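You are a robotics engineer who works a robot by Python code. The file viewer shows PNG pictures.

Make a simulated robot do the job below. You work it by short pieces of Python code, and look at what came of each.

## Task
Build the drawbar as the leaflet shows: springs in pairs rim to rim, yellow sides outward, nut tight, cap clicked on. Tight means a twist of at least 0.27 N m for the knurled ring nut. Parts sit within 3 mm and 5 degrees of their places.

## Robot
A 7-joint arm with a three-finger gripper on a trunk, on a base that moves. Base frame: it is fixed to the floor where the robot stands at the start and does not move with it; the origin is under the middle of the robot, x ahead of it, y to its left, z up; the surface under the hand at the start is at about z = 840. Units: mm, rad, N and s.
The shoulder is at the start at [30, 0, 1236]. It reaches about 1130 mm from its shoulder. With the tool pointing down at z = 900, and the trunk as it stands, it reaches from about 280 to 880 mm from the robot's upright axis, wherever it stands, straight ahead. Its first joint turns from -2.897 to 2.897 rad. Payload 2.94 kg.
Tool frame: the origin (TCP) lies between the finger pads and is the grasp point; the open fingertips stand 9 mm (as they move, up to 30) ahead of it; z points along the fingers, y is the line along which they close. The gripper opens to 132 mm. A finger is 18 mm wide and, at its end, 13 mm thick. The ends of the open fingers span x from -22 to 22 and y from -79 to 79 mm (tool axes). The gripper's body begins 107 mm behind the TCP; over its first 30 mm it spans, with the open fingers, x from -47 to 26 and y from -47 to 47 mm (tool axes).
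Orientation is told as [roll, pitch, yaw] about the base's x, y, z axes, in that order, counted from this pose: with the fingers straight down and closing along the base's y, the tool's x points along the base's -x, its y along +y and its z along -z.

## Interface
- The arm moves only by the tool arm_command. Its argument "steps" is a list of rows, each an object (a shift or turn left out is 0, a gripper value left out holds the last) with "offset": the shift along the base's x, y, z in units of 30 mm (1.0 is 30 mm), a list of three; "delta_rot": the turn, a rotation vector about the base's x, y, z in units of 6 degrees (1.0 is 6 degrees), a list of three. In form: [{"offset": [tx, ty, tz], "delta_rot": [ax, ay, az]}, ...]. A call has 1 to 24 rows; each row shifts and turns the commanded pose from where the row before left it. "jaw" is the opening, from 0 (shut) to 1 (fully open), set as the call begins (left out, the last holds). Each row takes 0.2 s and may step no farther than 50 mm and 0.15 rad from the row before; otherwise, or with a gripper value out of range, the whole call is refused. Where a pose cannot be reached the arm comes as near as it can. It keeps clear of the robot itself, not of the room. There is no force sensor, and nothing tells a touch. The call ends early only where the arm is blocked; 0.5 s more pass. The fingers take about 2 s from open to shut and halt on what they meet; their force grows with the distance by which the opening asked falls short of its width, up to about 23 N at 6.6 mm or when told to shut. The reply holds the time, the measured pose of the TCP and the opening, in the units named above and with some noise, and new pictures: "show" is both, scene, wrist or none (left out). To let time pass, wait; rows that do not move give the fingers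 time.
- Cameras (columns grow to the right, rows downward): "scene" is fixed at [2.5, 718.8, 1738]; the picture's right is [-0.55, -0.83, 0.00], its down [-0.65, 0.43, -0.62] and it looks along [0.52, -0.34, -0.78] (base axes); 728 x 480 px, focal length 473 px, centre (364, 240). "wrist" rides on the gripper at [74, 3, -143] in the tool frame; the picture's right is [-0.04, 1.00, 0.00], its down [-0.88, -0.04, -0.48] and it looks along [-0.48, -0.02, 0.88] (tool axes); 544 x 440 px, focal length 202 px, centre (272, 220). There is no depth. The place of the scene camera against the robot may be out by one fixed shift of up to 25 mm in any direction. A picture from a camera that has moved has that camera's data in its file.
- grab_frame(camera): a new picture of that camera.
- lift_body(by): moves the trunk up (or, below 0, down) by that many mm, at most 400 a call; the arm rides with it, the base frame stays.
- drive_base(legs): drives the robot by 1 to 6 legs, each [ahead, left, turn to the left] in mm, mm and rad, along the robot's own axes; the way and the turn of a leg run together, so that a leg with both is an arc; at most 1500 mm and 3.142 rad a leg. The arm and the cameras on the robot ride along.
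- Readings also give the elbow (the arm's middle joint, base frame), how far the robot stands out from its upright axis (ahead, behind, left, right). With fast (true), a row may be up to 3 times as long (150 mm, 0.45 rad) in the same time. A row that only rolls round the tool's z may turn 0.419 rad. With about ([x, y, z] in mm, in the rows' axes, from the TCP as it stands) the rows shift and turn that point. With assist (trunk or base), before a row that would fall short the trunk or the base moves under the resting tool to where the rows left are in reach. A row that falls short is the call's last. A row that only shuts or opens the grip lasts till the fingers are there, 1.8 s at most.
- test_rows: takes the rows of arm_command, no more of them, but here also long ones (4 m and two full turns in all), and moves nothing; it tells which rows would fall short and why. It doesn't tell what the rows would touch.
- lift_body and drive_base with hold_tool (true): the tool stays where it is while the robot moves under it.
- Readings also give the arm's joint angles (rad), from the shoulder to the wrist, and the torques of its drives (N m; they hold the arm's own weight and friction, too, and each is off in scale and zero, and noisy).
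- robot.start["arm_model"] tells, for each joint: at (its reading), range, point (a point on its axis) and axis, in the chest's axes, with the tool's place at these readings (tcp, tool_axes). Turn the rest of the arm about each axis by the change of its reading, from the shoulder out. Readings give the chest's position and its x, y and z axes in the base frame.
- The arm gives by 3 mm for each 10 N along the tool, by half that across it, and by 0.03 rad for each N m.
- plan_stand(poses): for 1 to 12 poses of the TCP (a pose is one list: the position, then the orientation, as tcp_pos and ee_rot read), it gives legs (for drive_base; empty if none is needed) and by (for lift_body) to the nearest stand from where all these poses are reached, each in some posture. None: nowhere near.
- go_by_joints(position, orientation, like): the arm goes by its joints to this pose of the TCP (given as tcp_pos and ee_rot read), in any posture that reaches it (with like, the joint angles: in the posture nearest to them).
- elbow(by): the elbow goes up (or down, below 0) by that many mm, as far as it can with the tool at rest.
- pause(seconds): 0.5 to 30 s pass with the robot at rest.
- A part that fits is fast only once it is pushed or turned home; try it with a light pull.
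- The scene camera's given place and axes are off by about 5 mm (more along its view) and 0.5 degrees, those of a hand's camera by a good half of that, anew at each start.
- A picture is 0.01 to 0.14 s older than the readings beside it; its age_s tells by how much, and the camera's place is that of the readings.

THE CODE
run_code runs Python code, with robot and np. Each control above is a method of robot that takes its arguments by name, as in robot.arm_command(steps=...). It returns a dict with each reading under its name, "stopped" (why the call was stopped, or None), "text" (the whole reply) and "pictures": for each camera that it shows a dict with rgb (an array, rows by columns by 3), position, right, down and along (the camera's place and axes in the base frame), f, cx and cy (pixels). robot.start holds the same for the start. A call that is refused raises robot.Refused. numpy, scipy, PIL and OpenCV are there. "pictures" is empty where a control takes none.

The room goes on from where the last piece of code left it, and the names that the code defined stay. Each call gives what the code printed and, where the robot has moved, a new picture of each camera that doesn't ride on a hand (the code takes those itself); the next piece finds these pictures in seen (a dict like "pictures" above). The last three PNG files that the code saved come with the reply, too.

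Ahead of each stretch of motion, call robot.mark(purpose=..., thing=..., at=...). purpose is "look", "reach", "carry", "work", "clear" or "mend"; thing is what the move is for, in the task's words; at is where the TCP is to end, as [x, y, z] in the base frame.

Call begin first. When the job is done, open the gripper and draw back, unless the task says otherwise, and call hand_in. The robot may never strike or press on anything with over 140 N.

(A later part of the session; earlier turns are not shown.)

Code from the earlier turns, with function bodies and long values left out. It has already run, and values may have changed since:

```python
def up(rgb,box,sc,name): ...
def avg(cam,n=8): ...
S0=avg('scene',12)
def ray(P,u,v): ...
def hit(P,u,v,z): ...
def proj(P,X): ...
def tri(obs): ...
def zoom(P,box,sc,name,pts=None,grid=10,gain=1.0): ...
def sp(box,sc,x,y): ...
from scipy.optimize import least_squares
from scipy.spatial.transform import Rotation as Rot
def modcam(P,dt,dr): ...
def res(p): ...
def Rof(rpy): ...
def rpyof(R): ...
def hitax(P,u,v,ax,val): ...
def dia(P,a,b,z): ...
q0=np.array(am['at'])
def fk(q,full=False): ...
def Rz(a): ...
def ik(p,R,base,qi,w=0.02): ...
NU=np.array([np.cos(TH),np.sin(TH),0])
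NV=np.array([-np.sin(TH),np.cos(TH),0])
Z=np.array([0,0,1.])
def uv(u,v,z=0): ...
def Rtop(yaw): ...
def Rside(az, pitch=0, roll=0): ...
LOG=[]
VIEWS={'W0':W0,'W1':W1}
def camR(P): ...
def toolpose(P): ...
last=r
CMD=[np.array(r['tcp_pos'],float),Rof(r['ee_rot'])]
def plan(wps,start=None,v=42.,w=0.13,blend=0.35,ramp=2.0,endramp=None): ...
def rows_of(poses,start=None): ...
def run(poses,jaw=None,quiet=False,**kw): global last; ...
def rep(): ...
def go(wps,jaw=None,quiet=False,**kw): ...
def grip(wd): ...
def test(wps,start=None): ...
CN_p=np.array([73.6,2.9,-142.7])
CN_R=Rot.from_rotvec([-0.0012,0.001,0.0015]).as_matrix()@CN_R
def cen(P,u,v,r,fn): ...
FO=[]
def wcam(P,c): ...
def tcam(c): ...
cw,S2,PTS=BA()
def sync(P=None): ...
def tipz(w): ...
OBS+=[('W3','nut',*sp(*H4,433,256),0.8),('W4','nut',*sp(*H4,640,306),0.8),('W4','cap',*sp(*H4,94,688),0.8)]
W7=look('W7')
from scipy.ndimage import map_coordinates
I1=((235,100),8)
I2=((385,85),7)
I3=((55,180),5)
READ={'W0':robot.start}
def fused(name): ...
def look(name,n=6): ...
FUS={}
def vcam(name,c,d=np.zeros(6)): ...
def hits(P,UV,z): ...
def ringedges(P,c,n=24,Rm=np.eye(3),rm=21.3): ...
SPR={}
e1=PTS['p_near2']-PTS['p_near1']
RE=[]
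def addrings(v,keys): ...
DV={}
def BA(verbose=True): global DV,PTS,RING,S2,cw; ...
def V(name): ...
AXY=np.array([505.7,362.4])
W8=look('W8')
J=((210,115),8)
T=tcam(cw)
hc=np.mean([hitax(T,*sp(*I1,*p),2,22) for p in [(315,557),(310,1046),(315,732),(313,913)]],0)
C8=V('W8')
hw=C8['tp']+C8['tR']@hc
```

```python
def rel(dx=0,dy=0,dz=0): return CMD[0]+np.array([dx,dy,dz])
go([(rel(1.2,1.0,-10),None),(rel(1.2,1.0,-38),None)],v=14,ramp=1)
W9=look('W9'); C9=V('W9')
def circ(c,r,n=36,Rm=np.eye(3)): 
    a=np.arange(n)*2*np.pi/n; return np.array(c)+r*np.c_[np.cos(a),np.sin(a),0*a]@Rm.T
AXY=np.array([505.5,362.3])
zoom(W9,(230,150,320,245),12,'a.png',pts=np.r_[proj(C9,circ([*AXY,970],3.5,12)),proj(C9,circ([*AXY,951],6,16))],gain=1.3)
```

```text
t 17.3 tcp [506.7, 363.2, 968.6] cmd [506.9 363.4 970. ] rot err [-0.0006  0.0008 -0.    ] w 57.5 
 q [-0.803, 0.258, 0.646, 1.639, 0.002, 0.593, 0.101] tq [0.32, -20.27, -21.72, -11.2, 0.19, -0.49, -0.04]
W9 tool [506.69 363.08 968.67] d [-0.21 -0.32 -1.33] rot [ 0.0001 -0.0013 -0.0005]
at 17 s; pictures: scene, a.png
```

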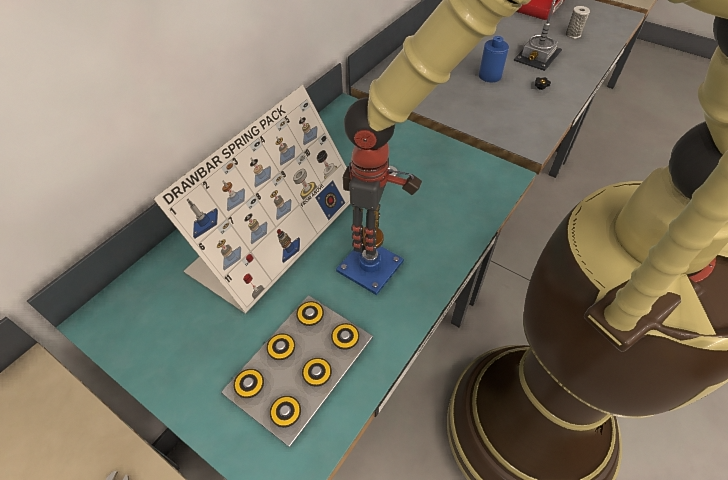

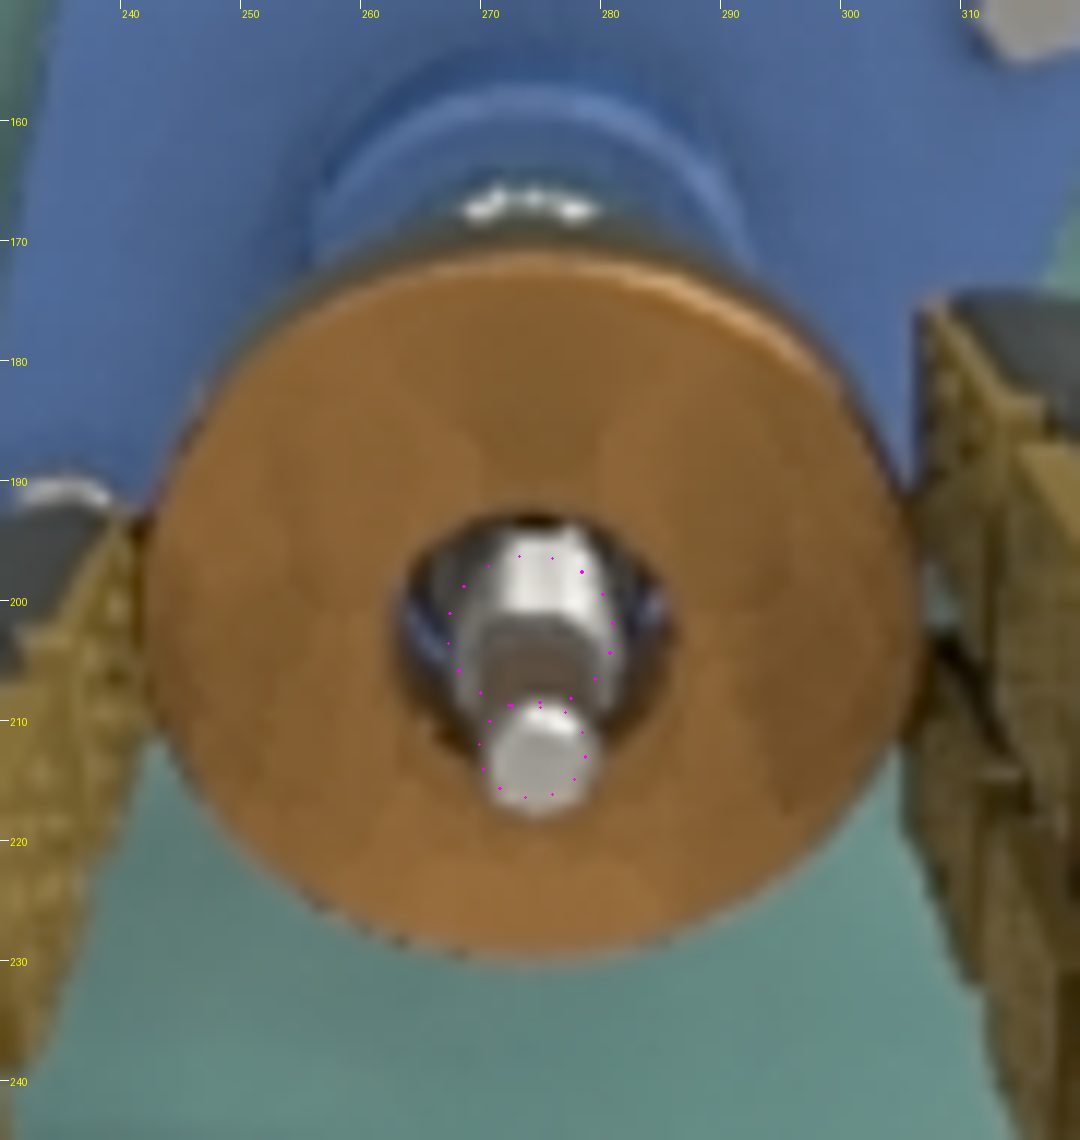

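```python
go([(rel(-1.3,-0.8,0.5),None),(rel(-1.3,-0.8,-7),None)],v=2.5,ramp=0.5,blend=0.2)
W10=look('W10'); C10=V('W10')
zoom(W10,(230,150,320,245),12,'a.png',pts=np.r_[proj(C10,circ([*AXY,971],3.5,12))],gain=1.3)
```

```text
t 18.6 tcp [505.5, 361.0, 961.8] cmd [505.6 362.6 963. ] rot err [-0.0002 -0.0028 -0.    ] w 57.5 
 q [-0.806, 0.262, 0.654, 1.642, -0.003, 0.574, 0.108] tq [-0.53, -19.74, -20.86, -7.99, 0.44, -0.11, 0.06]
W10 tool [505.28 362.03 962.07] d [-0.32 -0.57 -0.93] rot [ 0.0008 -0.0036 -0.0009]
at 19 s; pictures: scene, a.png
```

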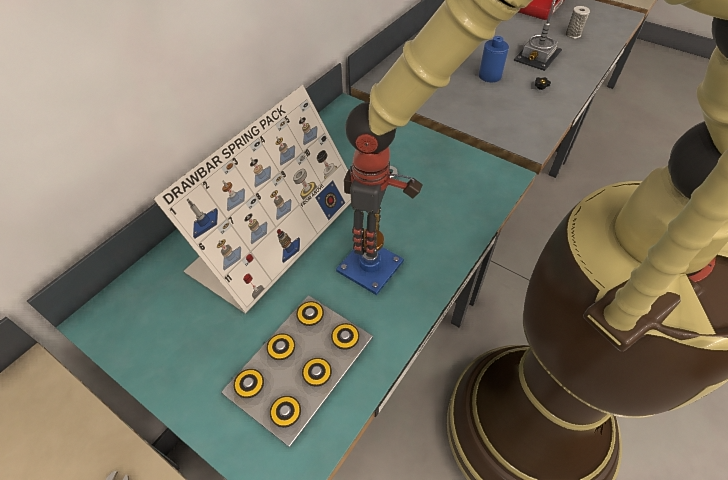

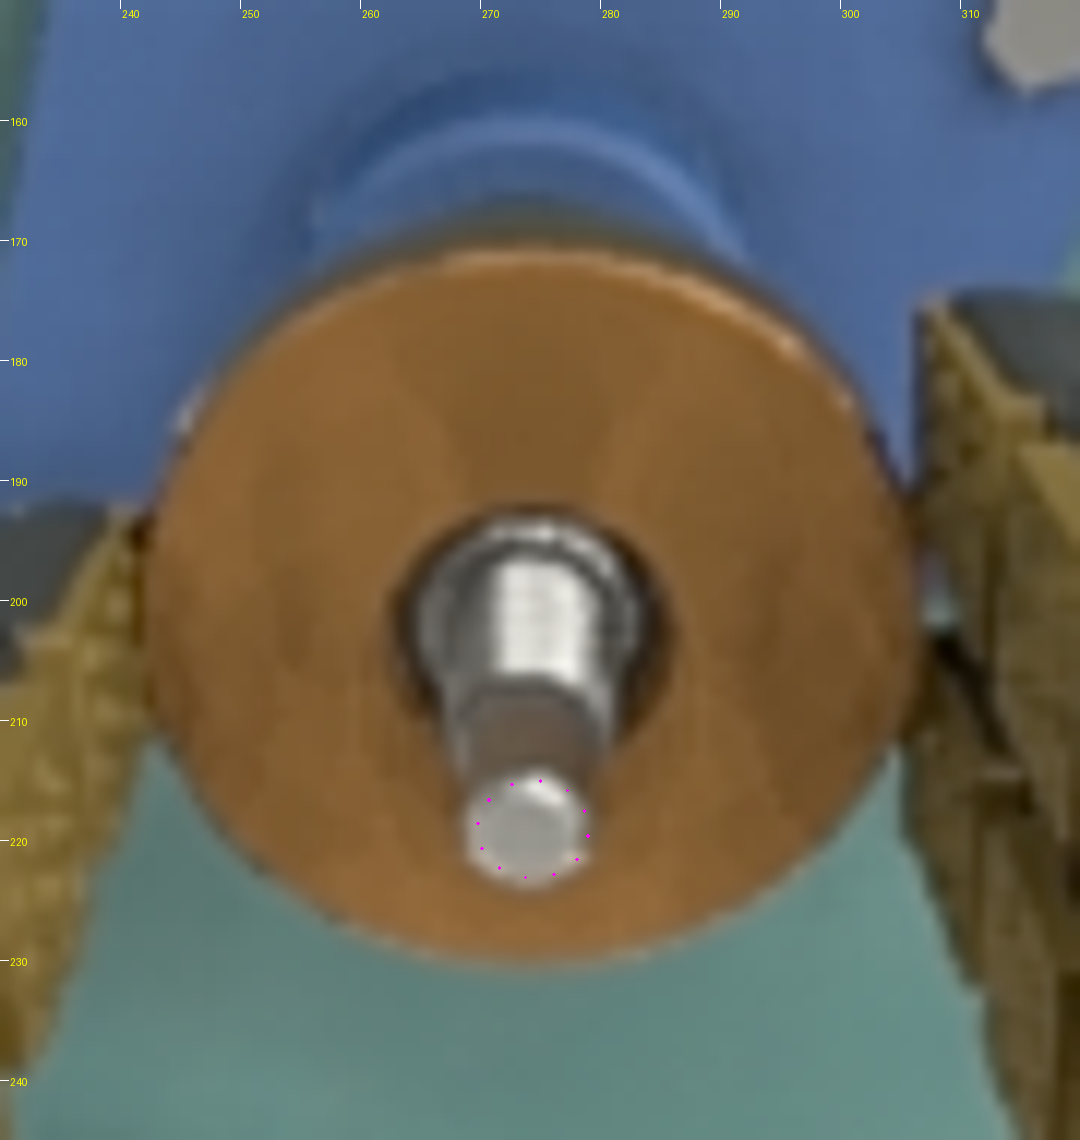

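```python
go([(rel(-0.2,0,-41.5),None)],v=7,ramp=1)
W11=look('W11'); C11=V('W11')
zoom(W11,(220,150,330,290),8,'a.png',pts=np.r_[proj(C11,circ([*AXY,971],3.5,12))],gain=1.3)
zoom(avg('scene',6),(325,195,415,300),10,'b.png')
```

```text
t 20.2 tcp [504.6, 361.6, 922.4] cmd [505.4 362.6 921.5] rot err [ 0.004  -0.0032 -0.002 ] w 57.5 
 q [-0.805, 0.323, 0.686, 1.616, -0.002, 0.508, 0.106] tq [-0.44, -18.97, -19.41, -7.12, 0.27, 0.01, 0.0]
W11 tool [504.29 361.81 921.95] d [-1.11 -0.79  0.45] rot [ 0.0028 -0.0027 -0.002 ]
at 20 s; pictures: scene, a.png, b.png
```

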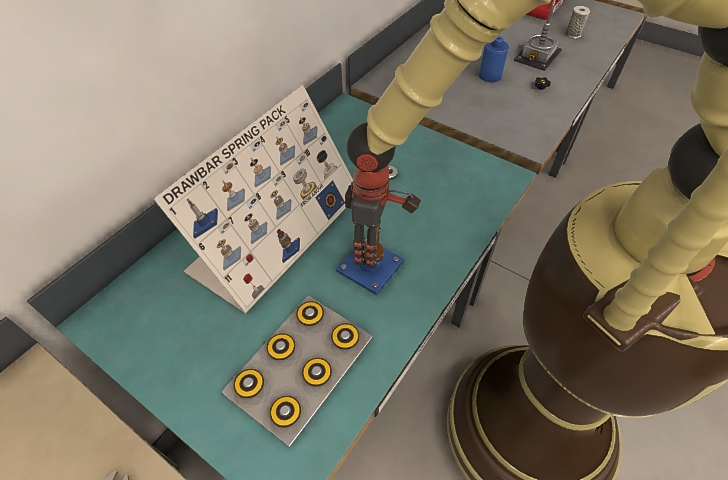

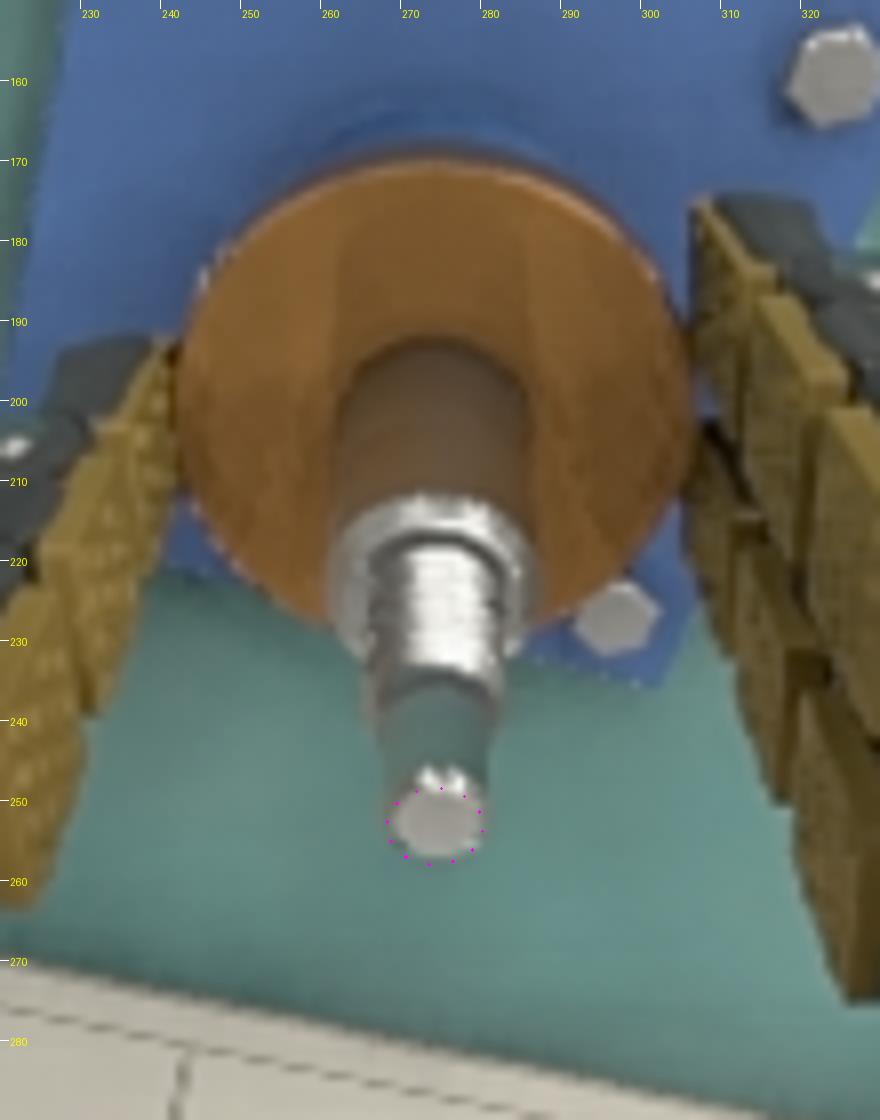

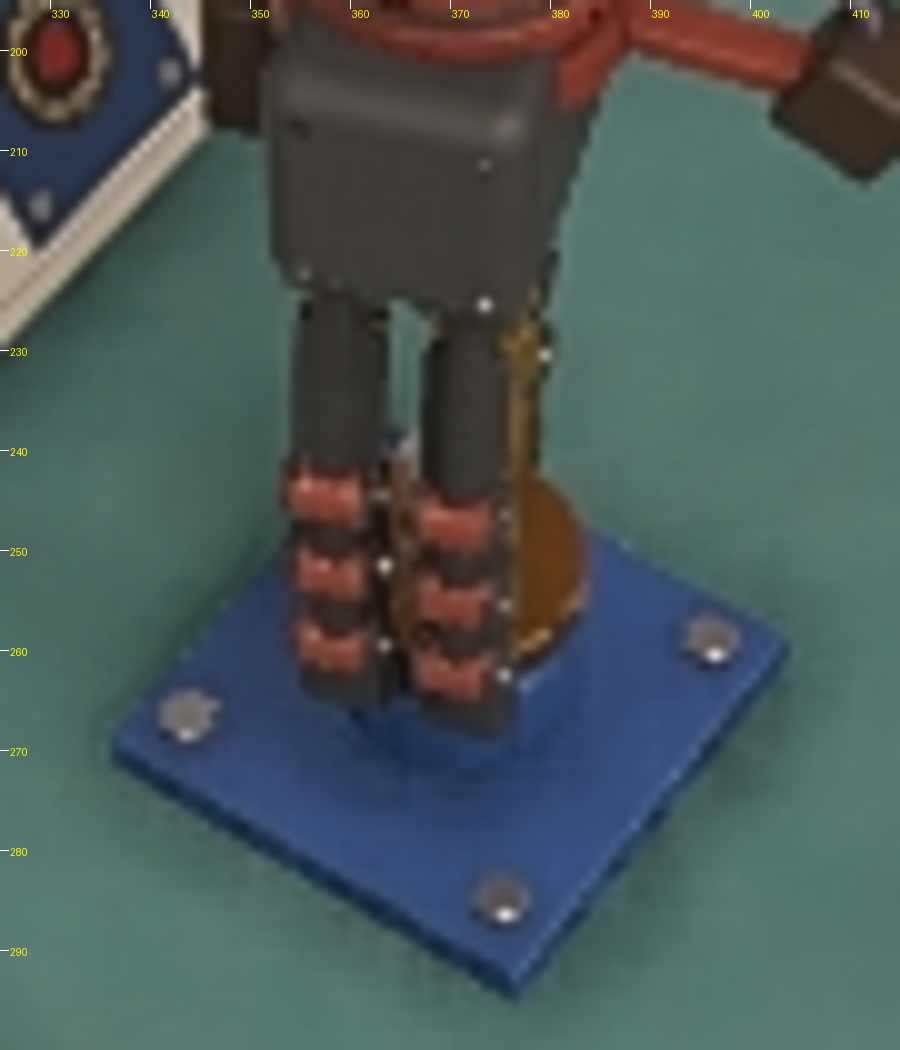

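```python
robot.mark(purpose='clear',thing='bronze washer',at=[505,362,1015])
grip(76)
W12=look('W12'); C12=V('W12')
zoom(W12,(200,130,350,290),7,'a.png',pts=np.r_[proj(C12,circ([*AXY,971],3.5,12))],gain=1.3)
zoom(W12,(0,0,544,440),2,'b.png',grid=50)
```

```text
t 21.4 tcp [504.7, 363.6, 920.7] cmd [505.4 362.6 921.5] rot err [ 0.0027 -0.0017 -0.002 ] w 76.2 
 q [-0.805, 0.328, 0.686, 1.613, -0.002, 0.506, 0.106] tq [0.87, -20.35, -20.91, -9.21, 0.22, -0.22, -0.05]
W12 tool [504.63 363.01 920.13] d [-0.77  0.41 -1.37] rot [ 0.0016 -0.0021 -0.0014]
at 21 s; pictures: scene, a.png, b.png
```

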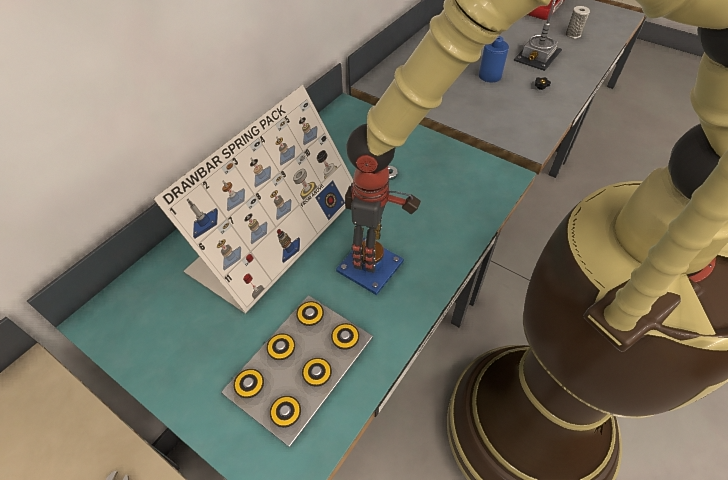

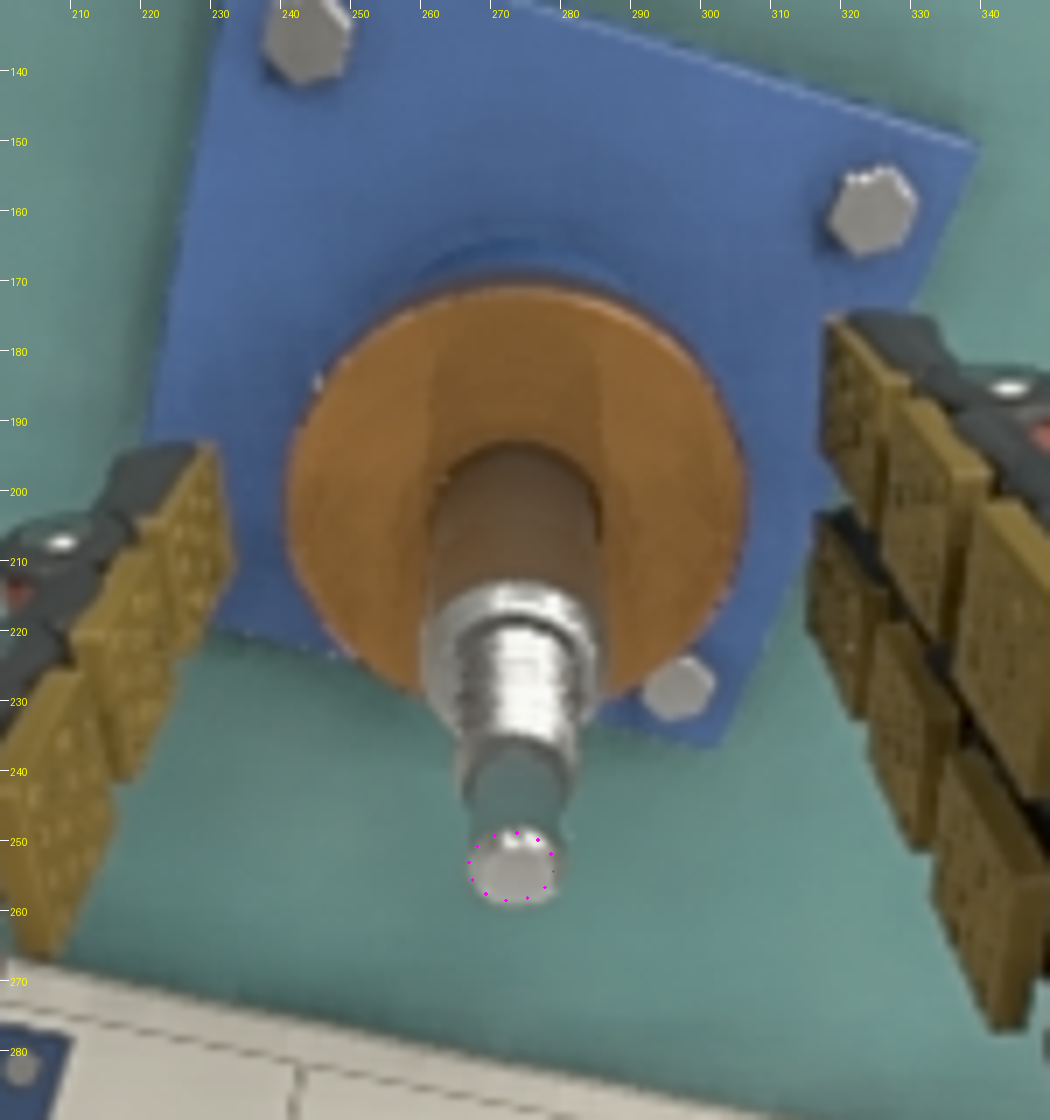

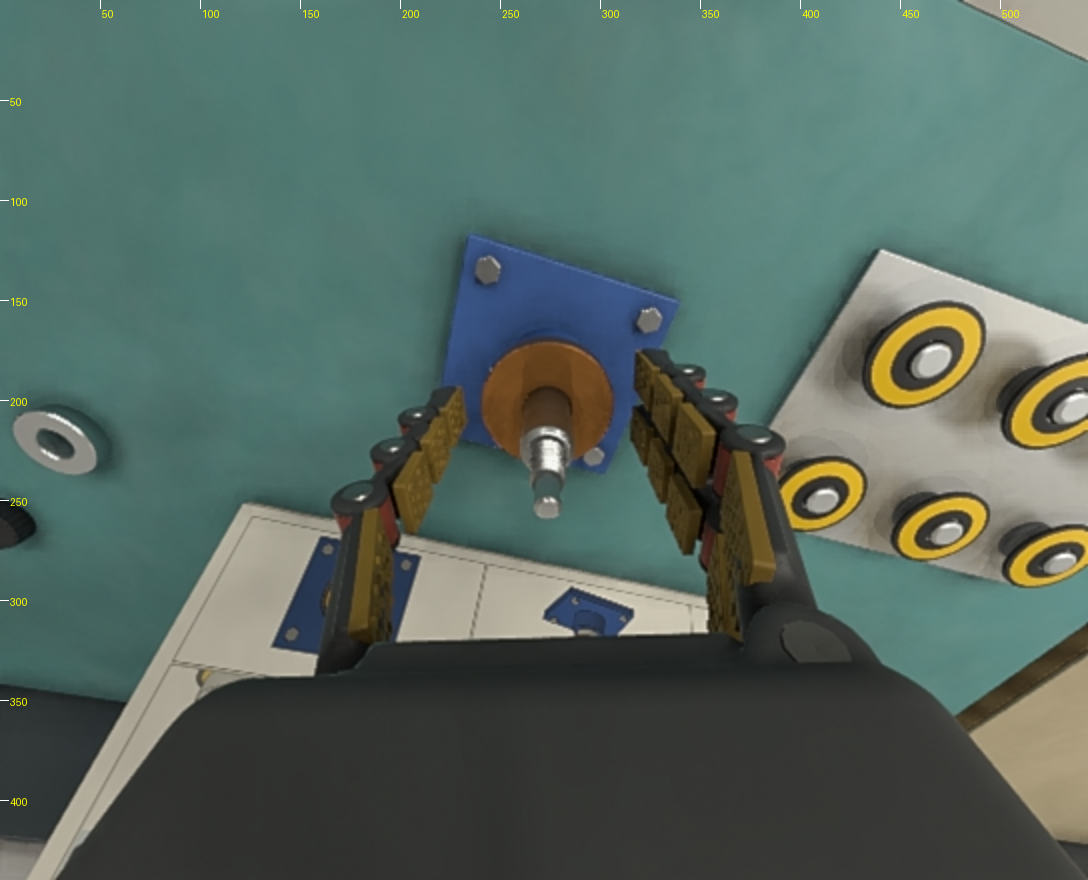

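```python
K=((200,130),7)
for k,p in dict(tip=(515,873),bolt1=(307,37),bolt2=(873,213),bolt4=(679,688)).items(): OBS.append(('W12',k,*sp(*K,*p),0.3))
OBS+=[('W12','trayc1',440.3,124.8,0.5),('W12','leaf_br',122,251.5,0.6),('W12','steel',27.3,222.5,0.6),('W12','p_near1',467,180.5,0.5),('W12','p_far2',474.3,266.3,0.5)]
addrings('W12',SPR); BA()
zoom(W12,(380,110,544,310),6,'a.png',gain=1.5)
def UVof(p): return np.array([p@NU,p@NV,p[2]]).round(1)
for nm,u,v in [('W12',481,0.5),('W12',543.5,30),('W7',440,0.5),('W7',543.5,21.5),('W1',167.5,122.3),('W1',388,1)]: print(nm,UVof(hit(V(nm),u,v,842)))
for k in SPR: print(k,UVof(SPR[k]))
print(UVof(np.r_[AXY,0]))
zoom(W7,(420,0,544,40),8,'b.png')
```

```text
W12 n1 24; W12 f1 21; W12 n2 14; W12 f2 24; W12 n3 0; W12 f3 17; 
wrist [-1.3931 -1.0447 -0.7793  0.0023 -0.003   0.0032] [0.5352 0.2243 1.153  0.001  0.0011 0.0011]
scene [ -3.9703  -8.5613 -19.099    0.0102   0.001   -0.0033]
pads [12.83  8.38 25.93  0.96] [81.6, 132.2] [25.8  8.7] rms 0.44
ring [864.25   0.84  25.57  16.23] [1.51 0.07 0.07 0.05]
bolt1 [481.4 308.3 854.6] [0.6 0.4 1.7]
bolt2 [451.2 386.6 854.5] [0.5 0.6 1.7]
bolt3 [559.1 337.9 855.7] [0.9 0.7 2.4]
bolt4 [529.6 417.  854.2] [0.7 0.7 1.7]
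bronze [925.7 169.5 849.1] [1.  0.5 2.1]
cap [893.6  32.  853.1] [0.8 0.8 1.7]
collar [505.3 362.9 889.2] [0.6 0.6 1.8]
leaf_bl [551.  649.1 842.6] [0.9 1.2 1.7]
leaf_br [706.7 256.9 844.2] [1.6 0.7 2.1]
nut [826.9 125.8 852.3] [0.6 0.4 1.5]
p_far1 [463.8 539.9 868.8] [0.7 1.  1.7]
p_far2 [431.5 624.  868.2] [0.7 1.2 1.6]
p_near1 [379.8 507.3 869. ] [0.6 0.9 1.6]
p_near2 [347.7 591.7 868.9] [0.7 1.1 1.6]
shoulder [506.4 363.3 935.1] [0.6 0.6 1.7]
steel [724.  153.1 850.5] [1.4 0.8 1.9]
tip [505.6 362.3 970.5] [0.6 0.5 1.4]
trayc1 [357.6 456.5 843. ] [0.6 0.8 1.7]
trayc2 [514.9 517.  843.7] [0.7 1.  1.7]
{'n1': [380.4, 507.6, 864.2], 'f1': [464.5, 540.0, 864.2], 'n2': [348.1, 591.8, 864.2], 'f2': [432.2, 624.2, 864.2], 'n3': [315.7, 675.9, 864.2], 'f3': [399.8, 708.3, 864.2]}
W12 [419.2 262.5 842. ]
W12 [420.3 324.9 842. ]
W7 [418.3 238.7 842. ]
W7 [420.8 371.4 842. ]
W1 [ 405.4 -342.2  842. ]
W1 [415.1 173.6 842. ]
n1 [543.7 326.7 864.2]
f1 [633.8 325.  864.2]
n2 [545.5 416.8 864.2]
f2 [635.6 415.1 864.2]
n3 [547.2 507.  864.2]
f3 [637.4 505.3 864.2]
[604.8 144.9   0. ]
at 21 s; pictures: a.png, b.png
```

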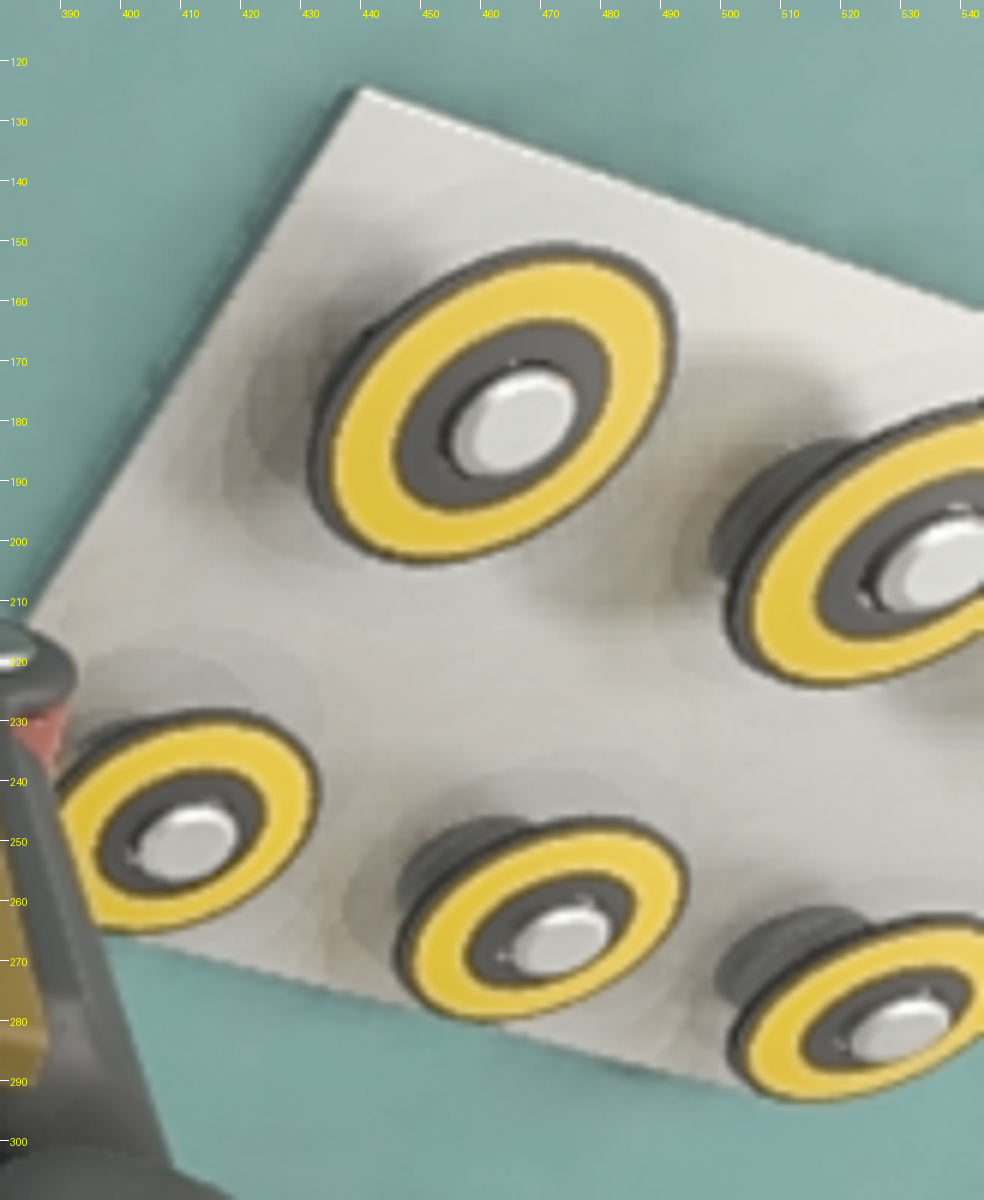

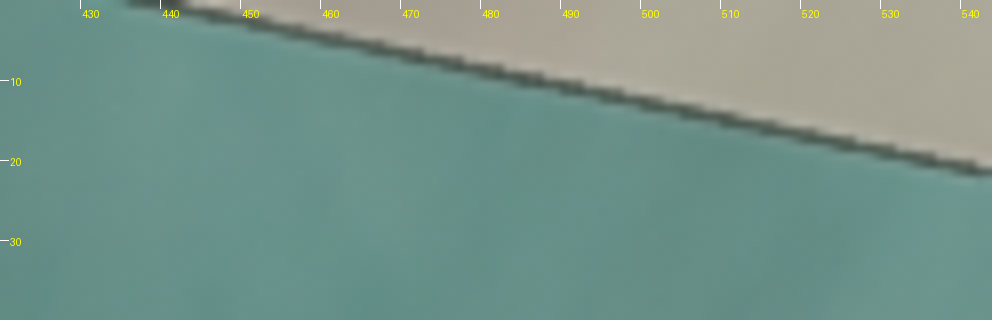

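```python
TH=np.arctan2(SPR['f1'][1]-SPR['n1'][1],SPR['f1'][0]-SPR['n1'][0]); print(TH)
NU=np.array([np.cos(TH),np.sin(TH),0]); NV=np.array([-np.sin(TH),np.cos(TH),0])
ALPHA=np.radians(3.5); PHI=np.radians(3)
for s_ in (1,-1):
    R=Rside(TH,ALPHA,s_*PHI); n=R.T@Z; print(s_,'x of the disc at y=+28:',6.5-n[1]*28/n[0])
for cz in (1236,1136,1036):
    base=(110,-17,0,cz); print('--',cz)
    for k in ('n3','n2','n1'):
      for azd in (0,-8):
        R=Rside(TH+np.radians(azd),ALPHA,PHI); p=SPR[k]-R@[6.5,0,22]
        q,e=ik(p,R,base,np.array([-1.6,0.8,0.6,1.5,1.2,-1.4,0]));  qb=q.copy(); qb[4]-=np.pi; qb[5]*=-1; qb[6]+=np.pi
        print(k,azd,qb.round(2),round(e,3))
    R=Rside(TH,0,np.pi); q,e=ik(np.r_[AXY,935]-22*NU,R,base,np.array([-1.2,0.8,0.6,1.9,-2.2,1.7,0])); print('place',q.round(2),e)
    for nm,p in (('f3',SPR['f3']+[0,0,25]),('cap',[894,32,875])):
        q,e=ik(p,Rtop(TH),base,q0); print(nm,q.round(2),round(e,3))
```

```text
0.36839953101201256
1 x of the disc at y=+28: 7.967417819925154
-1 x of the disc at y=+28: 5.032582180074846
-- 1236
n3 0 [-1.72  1.12  0.6   1.07 -1.75  1.44  2.85] 0.0
n3 -8 [-1.73  1.17  0.6   0.91 -1.6   1.48  2.73] 0.0
n2 0 [-1.69  1.04  0.6   1.36 -1.81  1.47  3.06] 0.0
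n2 -8 [-1.7   1.07  0.6   1.24 -1.65  1.49  2.96] 0.0
n1 0 [-1.63  1.02  0.6   1.6  -1.88  1.53  3.26] 0.0
n1 -8 [-1.65  1.02  0.6   1.5  -1.72  1.5   3.17] 0.0
place [-1.23  0.94  0.6   1.97 -2.24  1.81  0.29] 1.2524057383907608e-13
f3 [-1.22  0.92  0.6   0.62  0.    1.    0.85] 0.0
cap [-0.07  0.9   0.6   0.7  -0.    0.94 -0.3 ] 0.0
-- 1136
n3 0 [-1.72  0.89  0.6   1.25 -1.75  1.43  2.81] 0.0
n3 -8 [-1.73  0.95  0.6   1.11 -1.6   1.48  2.7 ] 0.0
n2 0 [-1.69  0.81  0.6   1.54 -1.81  1.46  3.01] 0.0
n2 -8 [-1.7   0.84  0.6   1.42 -1.65  1.48  2.91] 0.0
n1 0 [-1.63  0.77  0.6   1.78 -1.88  1.51  3.2 ] 0.0
n1 -8 [-1.65  0.79  0.6   1.67 -1.71  1.49  3.11] 0.0
place [-1.23  0.66  0.6   2.15 -2.26  1.74  0.2 ] 5.888559173737277e-11
f3 [-1.22  0.78  0.6   0.65  0.    1.12  0.85] 0.0
cap [-0.07  0.75  0.6   0.74 -0.    1.06 -0.3 ] 0.0
-- 1036
n3 0 [-1.72  0.69  0.6   1.37 -1.73  1.41  2.71] 0.0
n3 -8 [-1.73  0.74  0.6   1.23 -1.59  1.48  2.62] 0.0
n2 0 [-1.69  0.58  0.6   1.65 -1.79  1.43  2.9 ] 0.0
n2 -8 [-1.7   0.63  0.6   1.53 -1.64  1.47  2.81] 0.0
n1 0 [-1.63  0.52  0.6   1.9  -1.87  1.47  3.07] 0.0
n1 -8 [-1.65  0.54  0.6   1.79 -1.7   1.48  2.99] 0.0
place [-1.23  0.33  0.6   2.27 -2.28  1.61  0.04] 2.8359868616909817e-10
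f3 [-1.22  0.68  0.6   0.59  0.    1.28  0.85] 0.0
cap [-0.07  0.64  0.6   0.69 -0.    1.21 -0.3 ] 0.0
at 21 s; pictures: none, as the robot has not moved
```

```python
def sim(poses,qi,base,show=True):
    q=np.array(qi,float); Q=[];E=[]
    for p,R in poses:
        q,e=ik(p,R,base,q); Q.append(q);E.append(e)
    Q=np.array(Q)
    if show: print(len(poses),'rows; end',Q[-1].round(2),'\n min',Q.min(0).round(2),'\n max',Q.max(0).round(2),'\n maxstep',np.abs(np.diff(Q,axis=0)).max(0).round(2),'err',round(max(E),3))
    return Q
GR=np.array([6.5,0,22.])
def pickpose(k,back=0,up=0,azd=0):
    R=Rside(TH+np.radians(azd),ALPHA,PHI); h=Rz(np.radians(azd))@NU
    return np.r_[SPR[k][:2],862.7]-R@GR-back*h+up*Z,R
base=(110,-17,0,976)
qs,_=ik([505,362,1015],Rtop(0.7),base,q0); print(qs.round(2))
st_=[np.array([505,362,1015.]),Rtop(0.7)]
Q=sim(plan([pickpose('n3',45,75)],start=st_),qs,base)
for k,azd in (('n3',0),('n2',0),('n1',0),('n1',-8)):
    q,e=ik(*pickpose(k,0,0,azd),base,Q[-1]); print(k,q.round(2),round(e,3))
for azd in (0,-15):
    R=Rside(TH+np.radians(azd),0,np.pi)
    for z in (930,990):
        q,e=ik(np.r_[AXY,z]-22*R[:,2],R,base,np.array([-1.2,0.3,0.6,2.2,-2.2,1.7,0])); print('place',q.round(2),round(e,3))
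```

```text
[-0.8  -0.09  0.6   1.38  0.    1.25  0.1 ]
14 rows; end [-1.8   0.42  0.6   1.46 -1.64  1.43  2.54] 
 min [-1.8  -0.23  0.6   1.41 -1.64  0.67  0.13] 
 max [-0.82  0.42  0.6   1.78 -0.01  1.43  2.54] 
 maxstep [0.11 0.12 0.   0.09 0.28 0.15 0.36] err 0.0
n3 [-1.72  0.57  0.6   1.41 -1.72  1.4   2.64] 0.0
n2 [-1.69  0.46  0.6   1.69 -1.78  1.41  2.81] 0.0
n1 [-1.63  0.37  0.6   1.94 -1.86  1.44  2.97] 0.0
n1 [-1.65  0.4   0.6   1.83 -1.69  1.47  2.89] 0.0
place [-1.23  0.14  0.6   2.31 -2.28  1.5  -0.07] 0.0
place [-1.23 -0.07  0.6   2.31 -2.26  1.38 -0.23] 0.0
place [-1.34  0.19  0.6   2.13 -1.9   1.5  -0.2 ] 0.0
place [-1.34  0.02  0.6   2.14 -1.88  1.45 -0.36] 0.0
at 21 s; pictures: none, as the robot has not moved
```

```python
robot.mark(purpose='clear',thing='bronze washer',at=[495,375,1020])
go([(rel(0,0,85),None),(np.array([495,375,1025.]),None)],v=35)
pp=pickpose('n3',45,75)
robot.mark(purpose='reach',thing='spring',at=[float(x) for x in pp[0]])
last=robot.lift_body(by=-260,hold_tool=True); print(last['text'])
CMD[0],CMD[1]=np.array(last['tcp_pos'],float),Rof(last['ee_rot'])
ps=plan([pp]); r=robot.test_rows(steps=rows_of(ps+plan([pickpose('n3')],start=list(pp)))[:24]); print(r['text'], r.keys())
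```

```text
t 23.0 tcp [493.5, 374.9, 1024.0] cmd [ 495.  375. 1025.] rot err [ 0.0012 -0.0029 -0.002 ] w 76.2 
 q [-0.836, 0.185, 0.599, 1.66, -0.003, 0.691, 0.138] tq [0.54, -19.19, -21.85, -11.45, 0.33, -0.26, -0.08]
time_s: 29.4
tcp_pos: [494.0, 374.7, 1024.0]
ee_rot: [0.001, -0.003, 0.698]
gripper_width: 76.2
joint angles: [-0.836, -0.023, 0.44, 1.492, -0.002, 1.227, 0.136]
joint torques: [0.66, -15.13, -21.56, -14.73, 0.24, -0.35, 0.04]
elbow: [221.2, 70.1, 1394.1]
trunk travel left (down, up): [-40.0, 500.0]
robot x, y, heading: [107.0, -18.4, -0.002]
stands out: [447.0, 296.0, 455.0, 270.0]
chest position: [110.3, -16.3, 981.2]
chest axes: [[1.0, -0.0012, -0.0027], [0.0012, 1.0, -0.0034], [0.0027, 0.0034, 1.0]]
would fall short: row 8, 9, 10, 11, 12, 13, 14 (row 8: the arm would meet the robot's body; short by 10.0 mm and 0.035 rad; no clear posture reaches the last pose from here; it does with the base -200.0 mm ahead and 0.0 to the left; with assist the robot looks for a place from which the rows are in reach) dict_keys(['stopped', 'text', 'would fall short', 'pictures'])
at 29 s; pictures: scene
```

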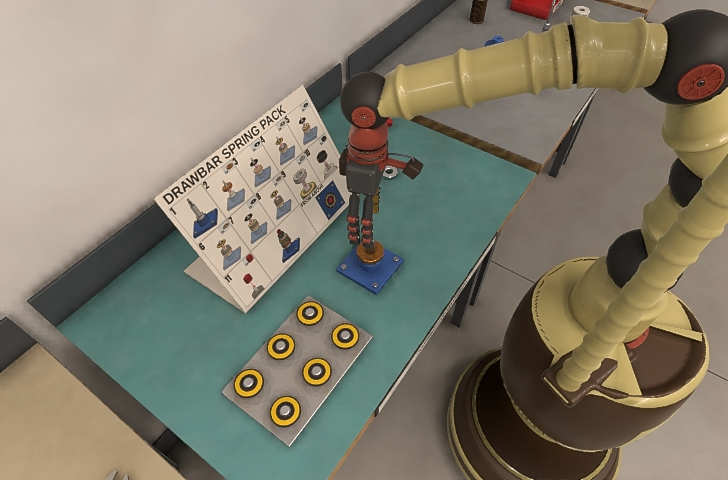

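```python
th=0.85; Vm=np.array([[np.sin(th),-(1-np.cos(th))],[1-np.cos(th),np.sin(th)]])/th
leg=np.linalg.solve(Vm,(-65*NV)[:2]); print(leg, Q[6:9,0])
last=robot.drive_base(legs=[[float(leg[0]),float(leg[1]),th]],hold_tool=True); print(last['text'])
CMD[0],CMD[1]=np.array(last['tcp_pos'],float),Rof(last['ee_rot'])
ps=plan([pp]); r=robot.test_rows(steps=rows_of(ps+plan([pickpose('n3')],start=list(pp)))[:24]); print(r['text'])
```

```text
[ -3.79013939 -66.89151536] [-1.3910813  -1.49125901 -1.5801299 ]
time_s: 37.4
tcp_pos: [490.8, 377.7, 1026.0]
ee_rot: [0.0, 0.003, 0.715]
gripper_width: 76.2
joint angles: [-0.051, 0.035, 0.419, 1.442, 0.002, 1.243, 0.192]
joint torques: [1.16, -16.18, -21.68, -15.4, 0.24, -0.32, 0.0]
elbow: [239.1, 56.4, 1387.9]
trunk travel left (down, up): [-46.0, 494.0]
robot x, y, heading: [127.2, -80.6, 0.854]
stands out: [631.0, 289.0, 294.0, 270.0]
chest position: [132.2, -76.3, 982.5]
chest axes: [[0.6556, 0.7551, -0.004], [-0.7551, 0.6556, -0.0011], [0.0018, 0.0038, 1.0]]
every row is in reach
at 37 s; pictures: scene
```

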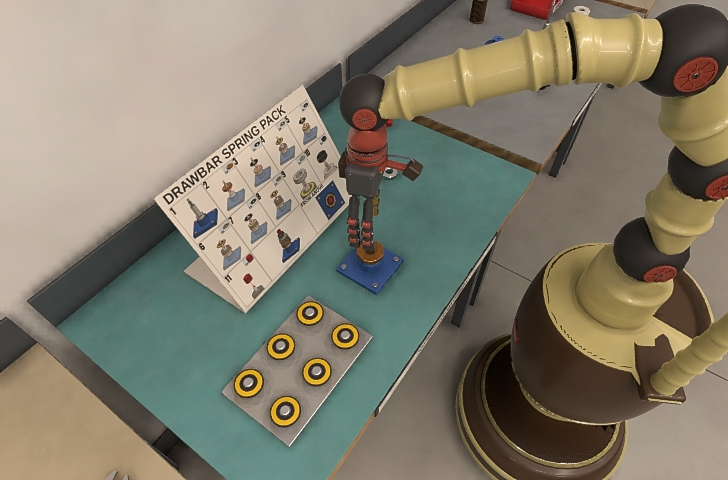

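```python
def placepose(z,azd=0,pitch=0,gr=None,roll=PHI):
    R=Rside(TH+np.radians(azd),pitch,np.pi+roll); return np.r_[AXY,z]-R@(GR if gr is None else gr),R
def flipwps(k,azd=0):
    p0,Ra=pickpose(k,0,30,azd); p2,Rb=placepose(1015)
    p1,_=pickpose(k,0,75,azd)
    pm=(p1+p2)/2; pm[2]=1005; pm-=15*NU
    return [(p0,Ra),(p1,Ra@Rz(-0.25)),(pm,Rside(TH,0,PHI-np.pi/2-0.15)),(p2,Rb)]
mid=(np.array((CMD[0]+pp[0])/2),(Rot.from_rotvec(Rot.from_matrix(pp[1]@CMD[1].T).as_rotvec()/2).as_matrix()@CMD[1]))
for k in ('n3','n2','n1'):
    print(k); test([mid,pickpose(k,45,75),pickpose(k)]+flipwps(k)+[placepose(930)])
robot.mark(purpose='reach',thing='spring',at=[float(x) for x in pickpose('n3')[0]])
go([pickpose('n3',25,70)],jaw=72)
W13=look('W13'); zoom(W13,(0,0,544,440),2,'a.png',grid=50)
```

```text
n3
every row is in reach
n2
every row is in reach
n1
every row is in reach
t 40.8 tcp [271.9, 659.5, 938.3] cmd [272.3 658.9 940.5] rot err [ 0.0032 -0.0052  0.006 ] w 72.5 
 q [-0.92, 0.333, 0.948, 1.049, -1.648, 1.412, 2.391] tq [0.04, -24.87, -24.89, -13.25, -1.38, 0.92, 0.07]
W13 tool [271.38 659.72 938.09] d [-0.97  0.86 -2.43] rot [ 0.0028 -0.0054  0.0047]
at 41 s; pictures: scene, a.png
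```

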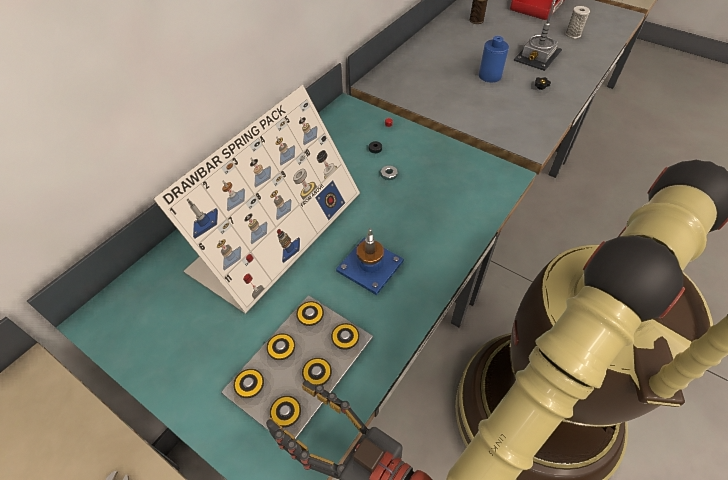

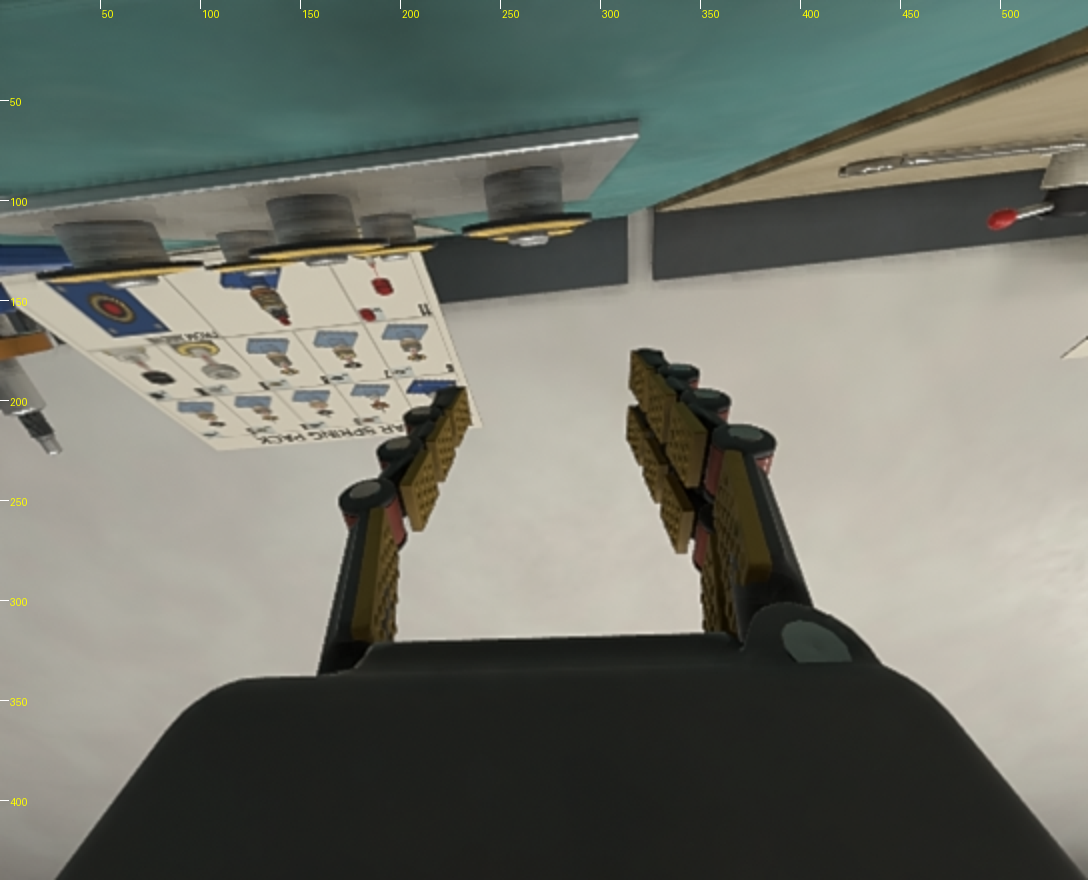

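```python
C13=V('W13')
pts=np.r_[proj(C13,circ(np.r_[SPR['n3'][:2],864.2],28,24)),proj(C13,circ(np.r_[SPR['n3'][:2],843.5],17.5,24))]
zoom(W13,(220,50,330,130),12,'a.png',pts=pts,gain=1.5,grid=5)
zoom(W13,(0,85,220,240),6,'b.png',gain=1.5)
print(C13['position'],UVof(C13['position']))
```

```text
[132.21701172 611.3346136  874.0924343 ] [343.5 522.7 874.1]
at 41 s; pictures: a.png, b.png
```

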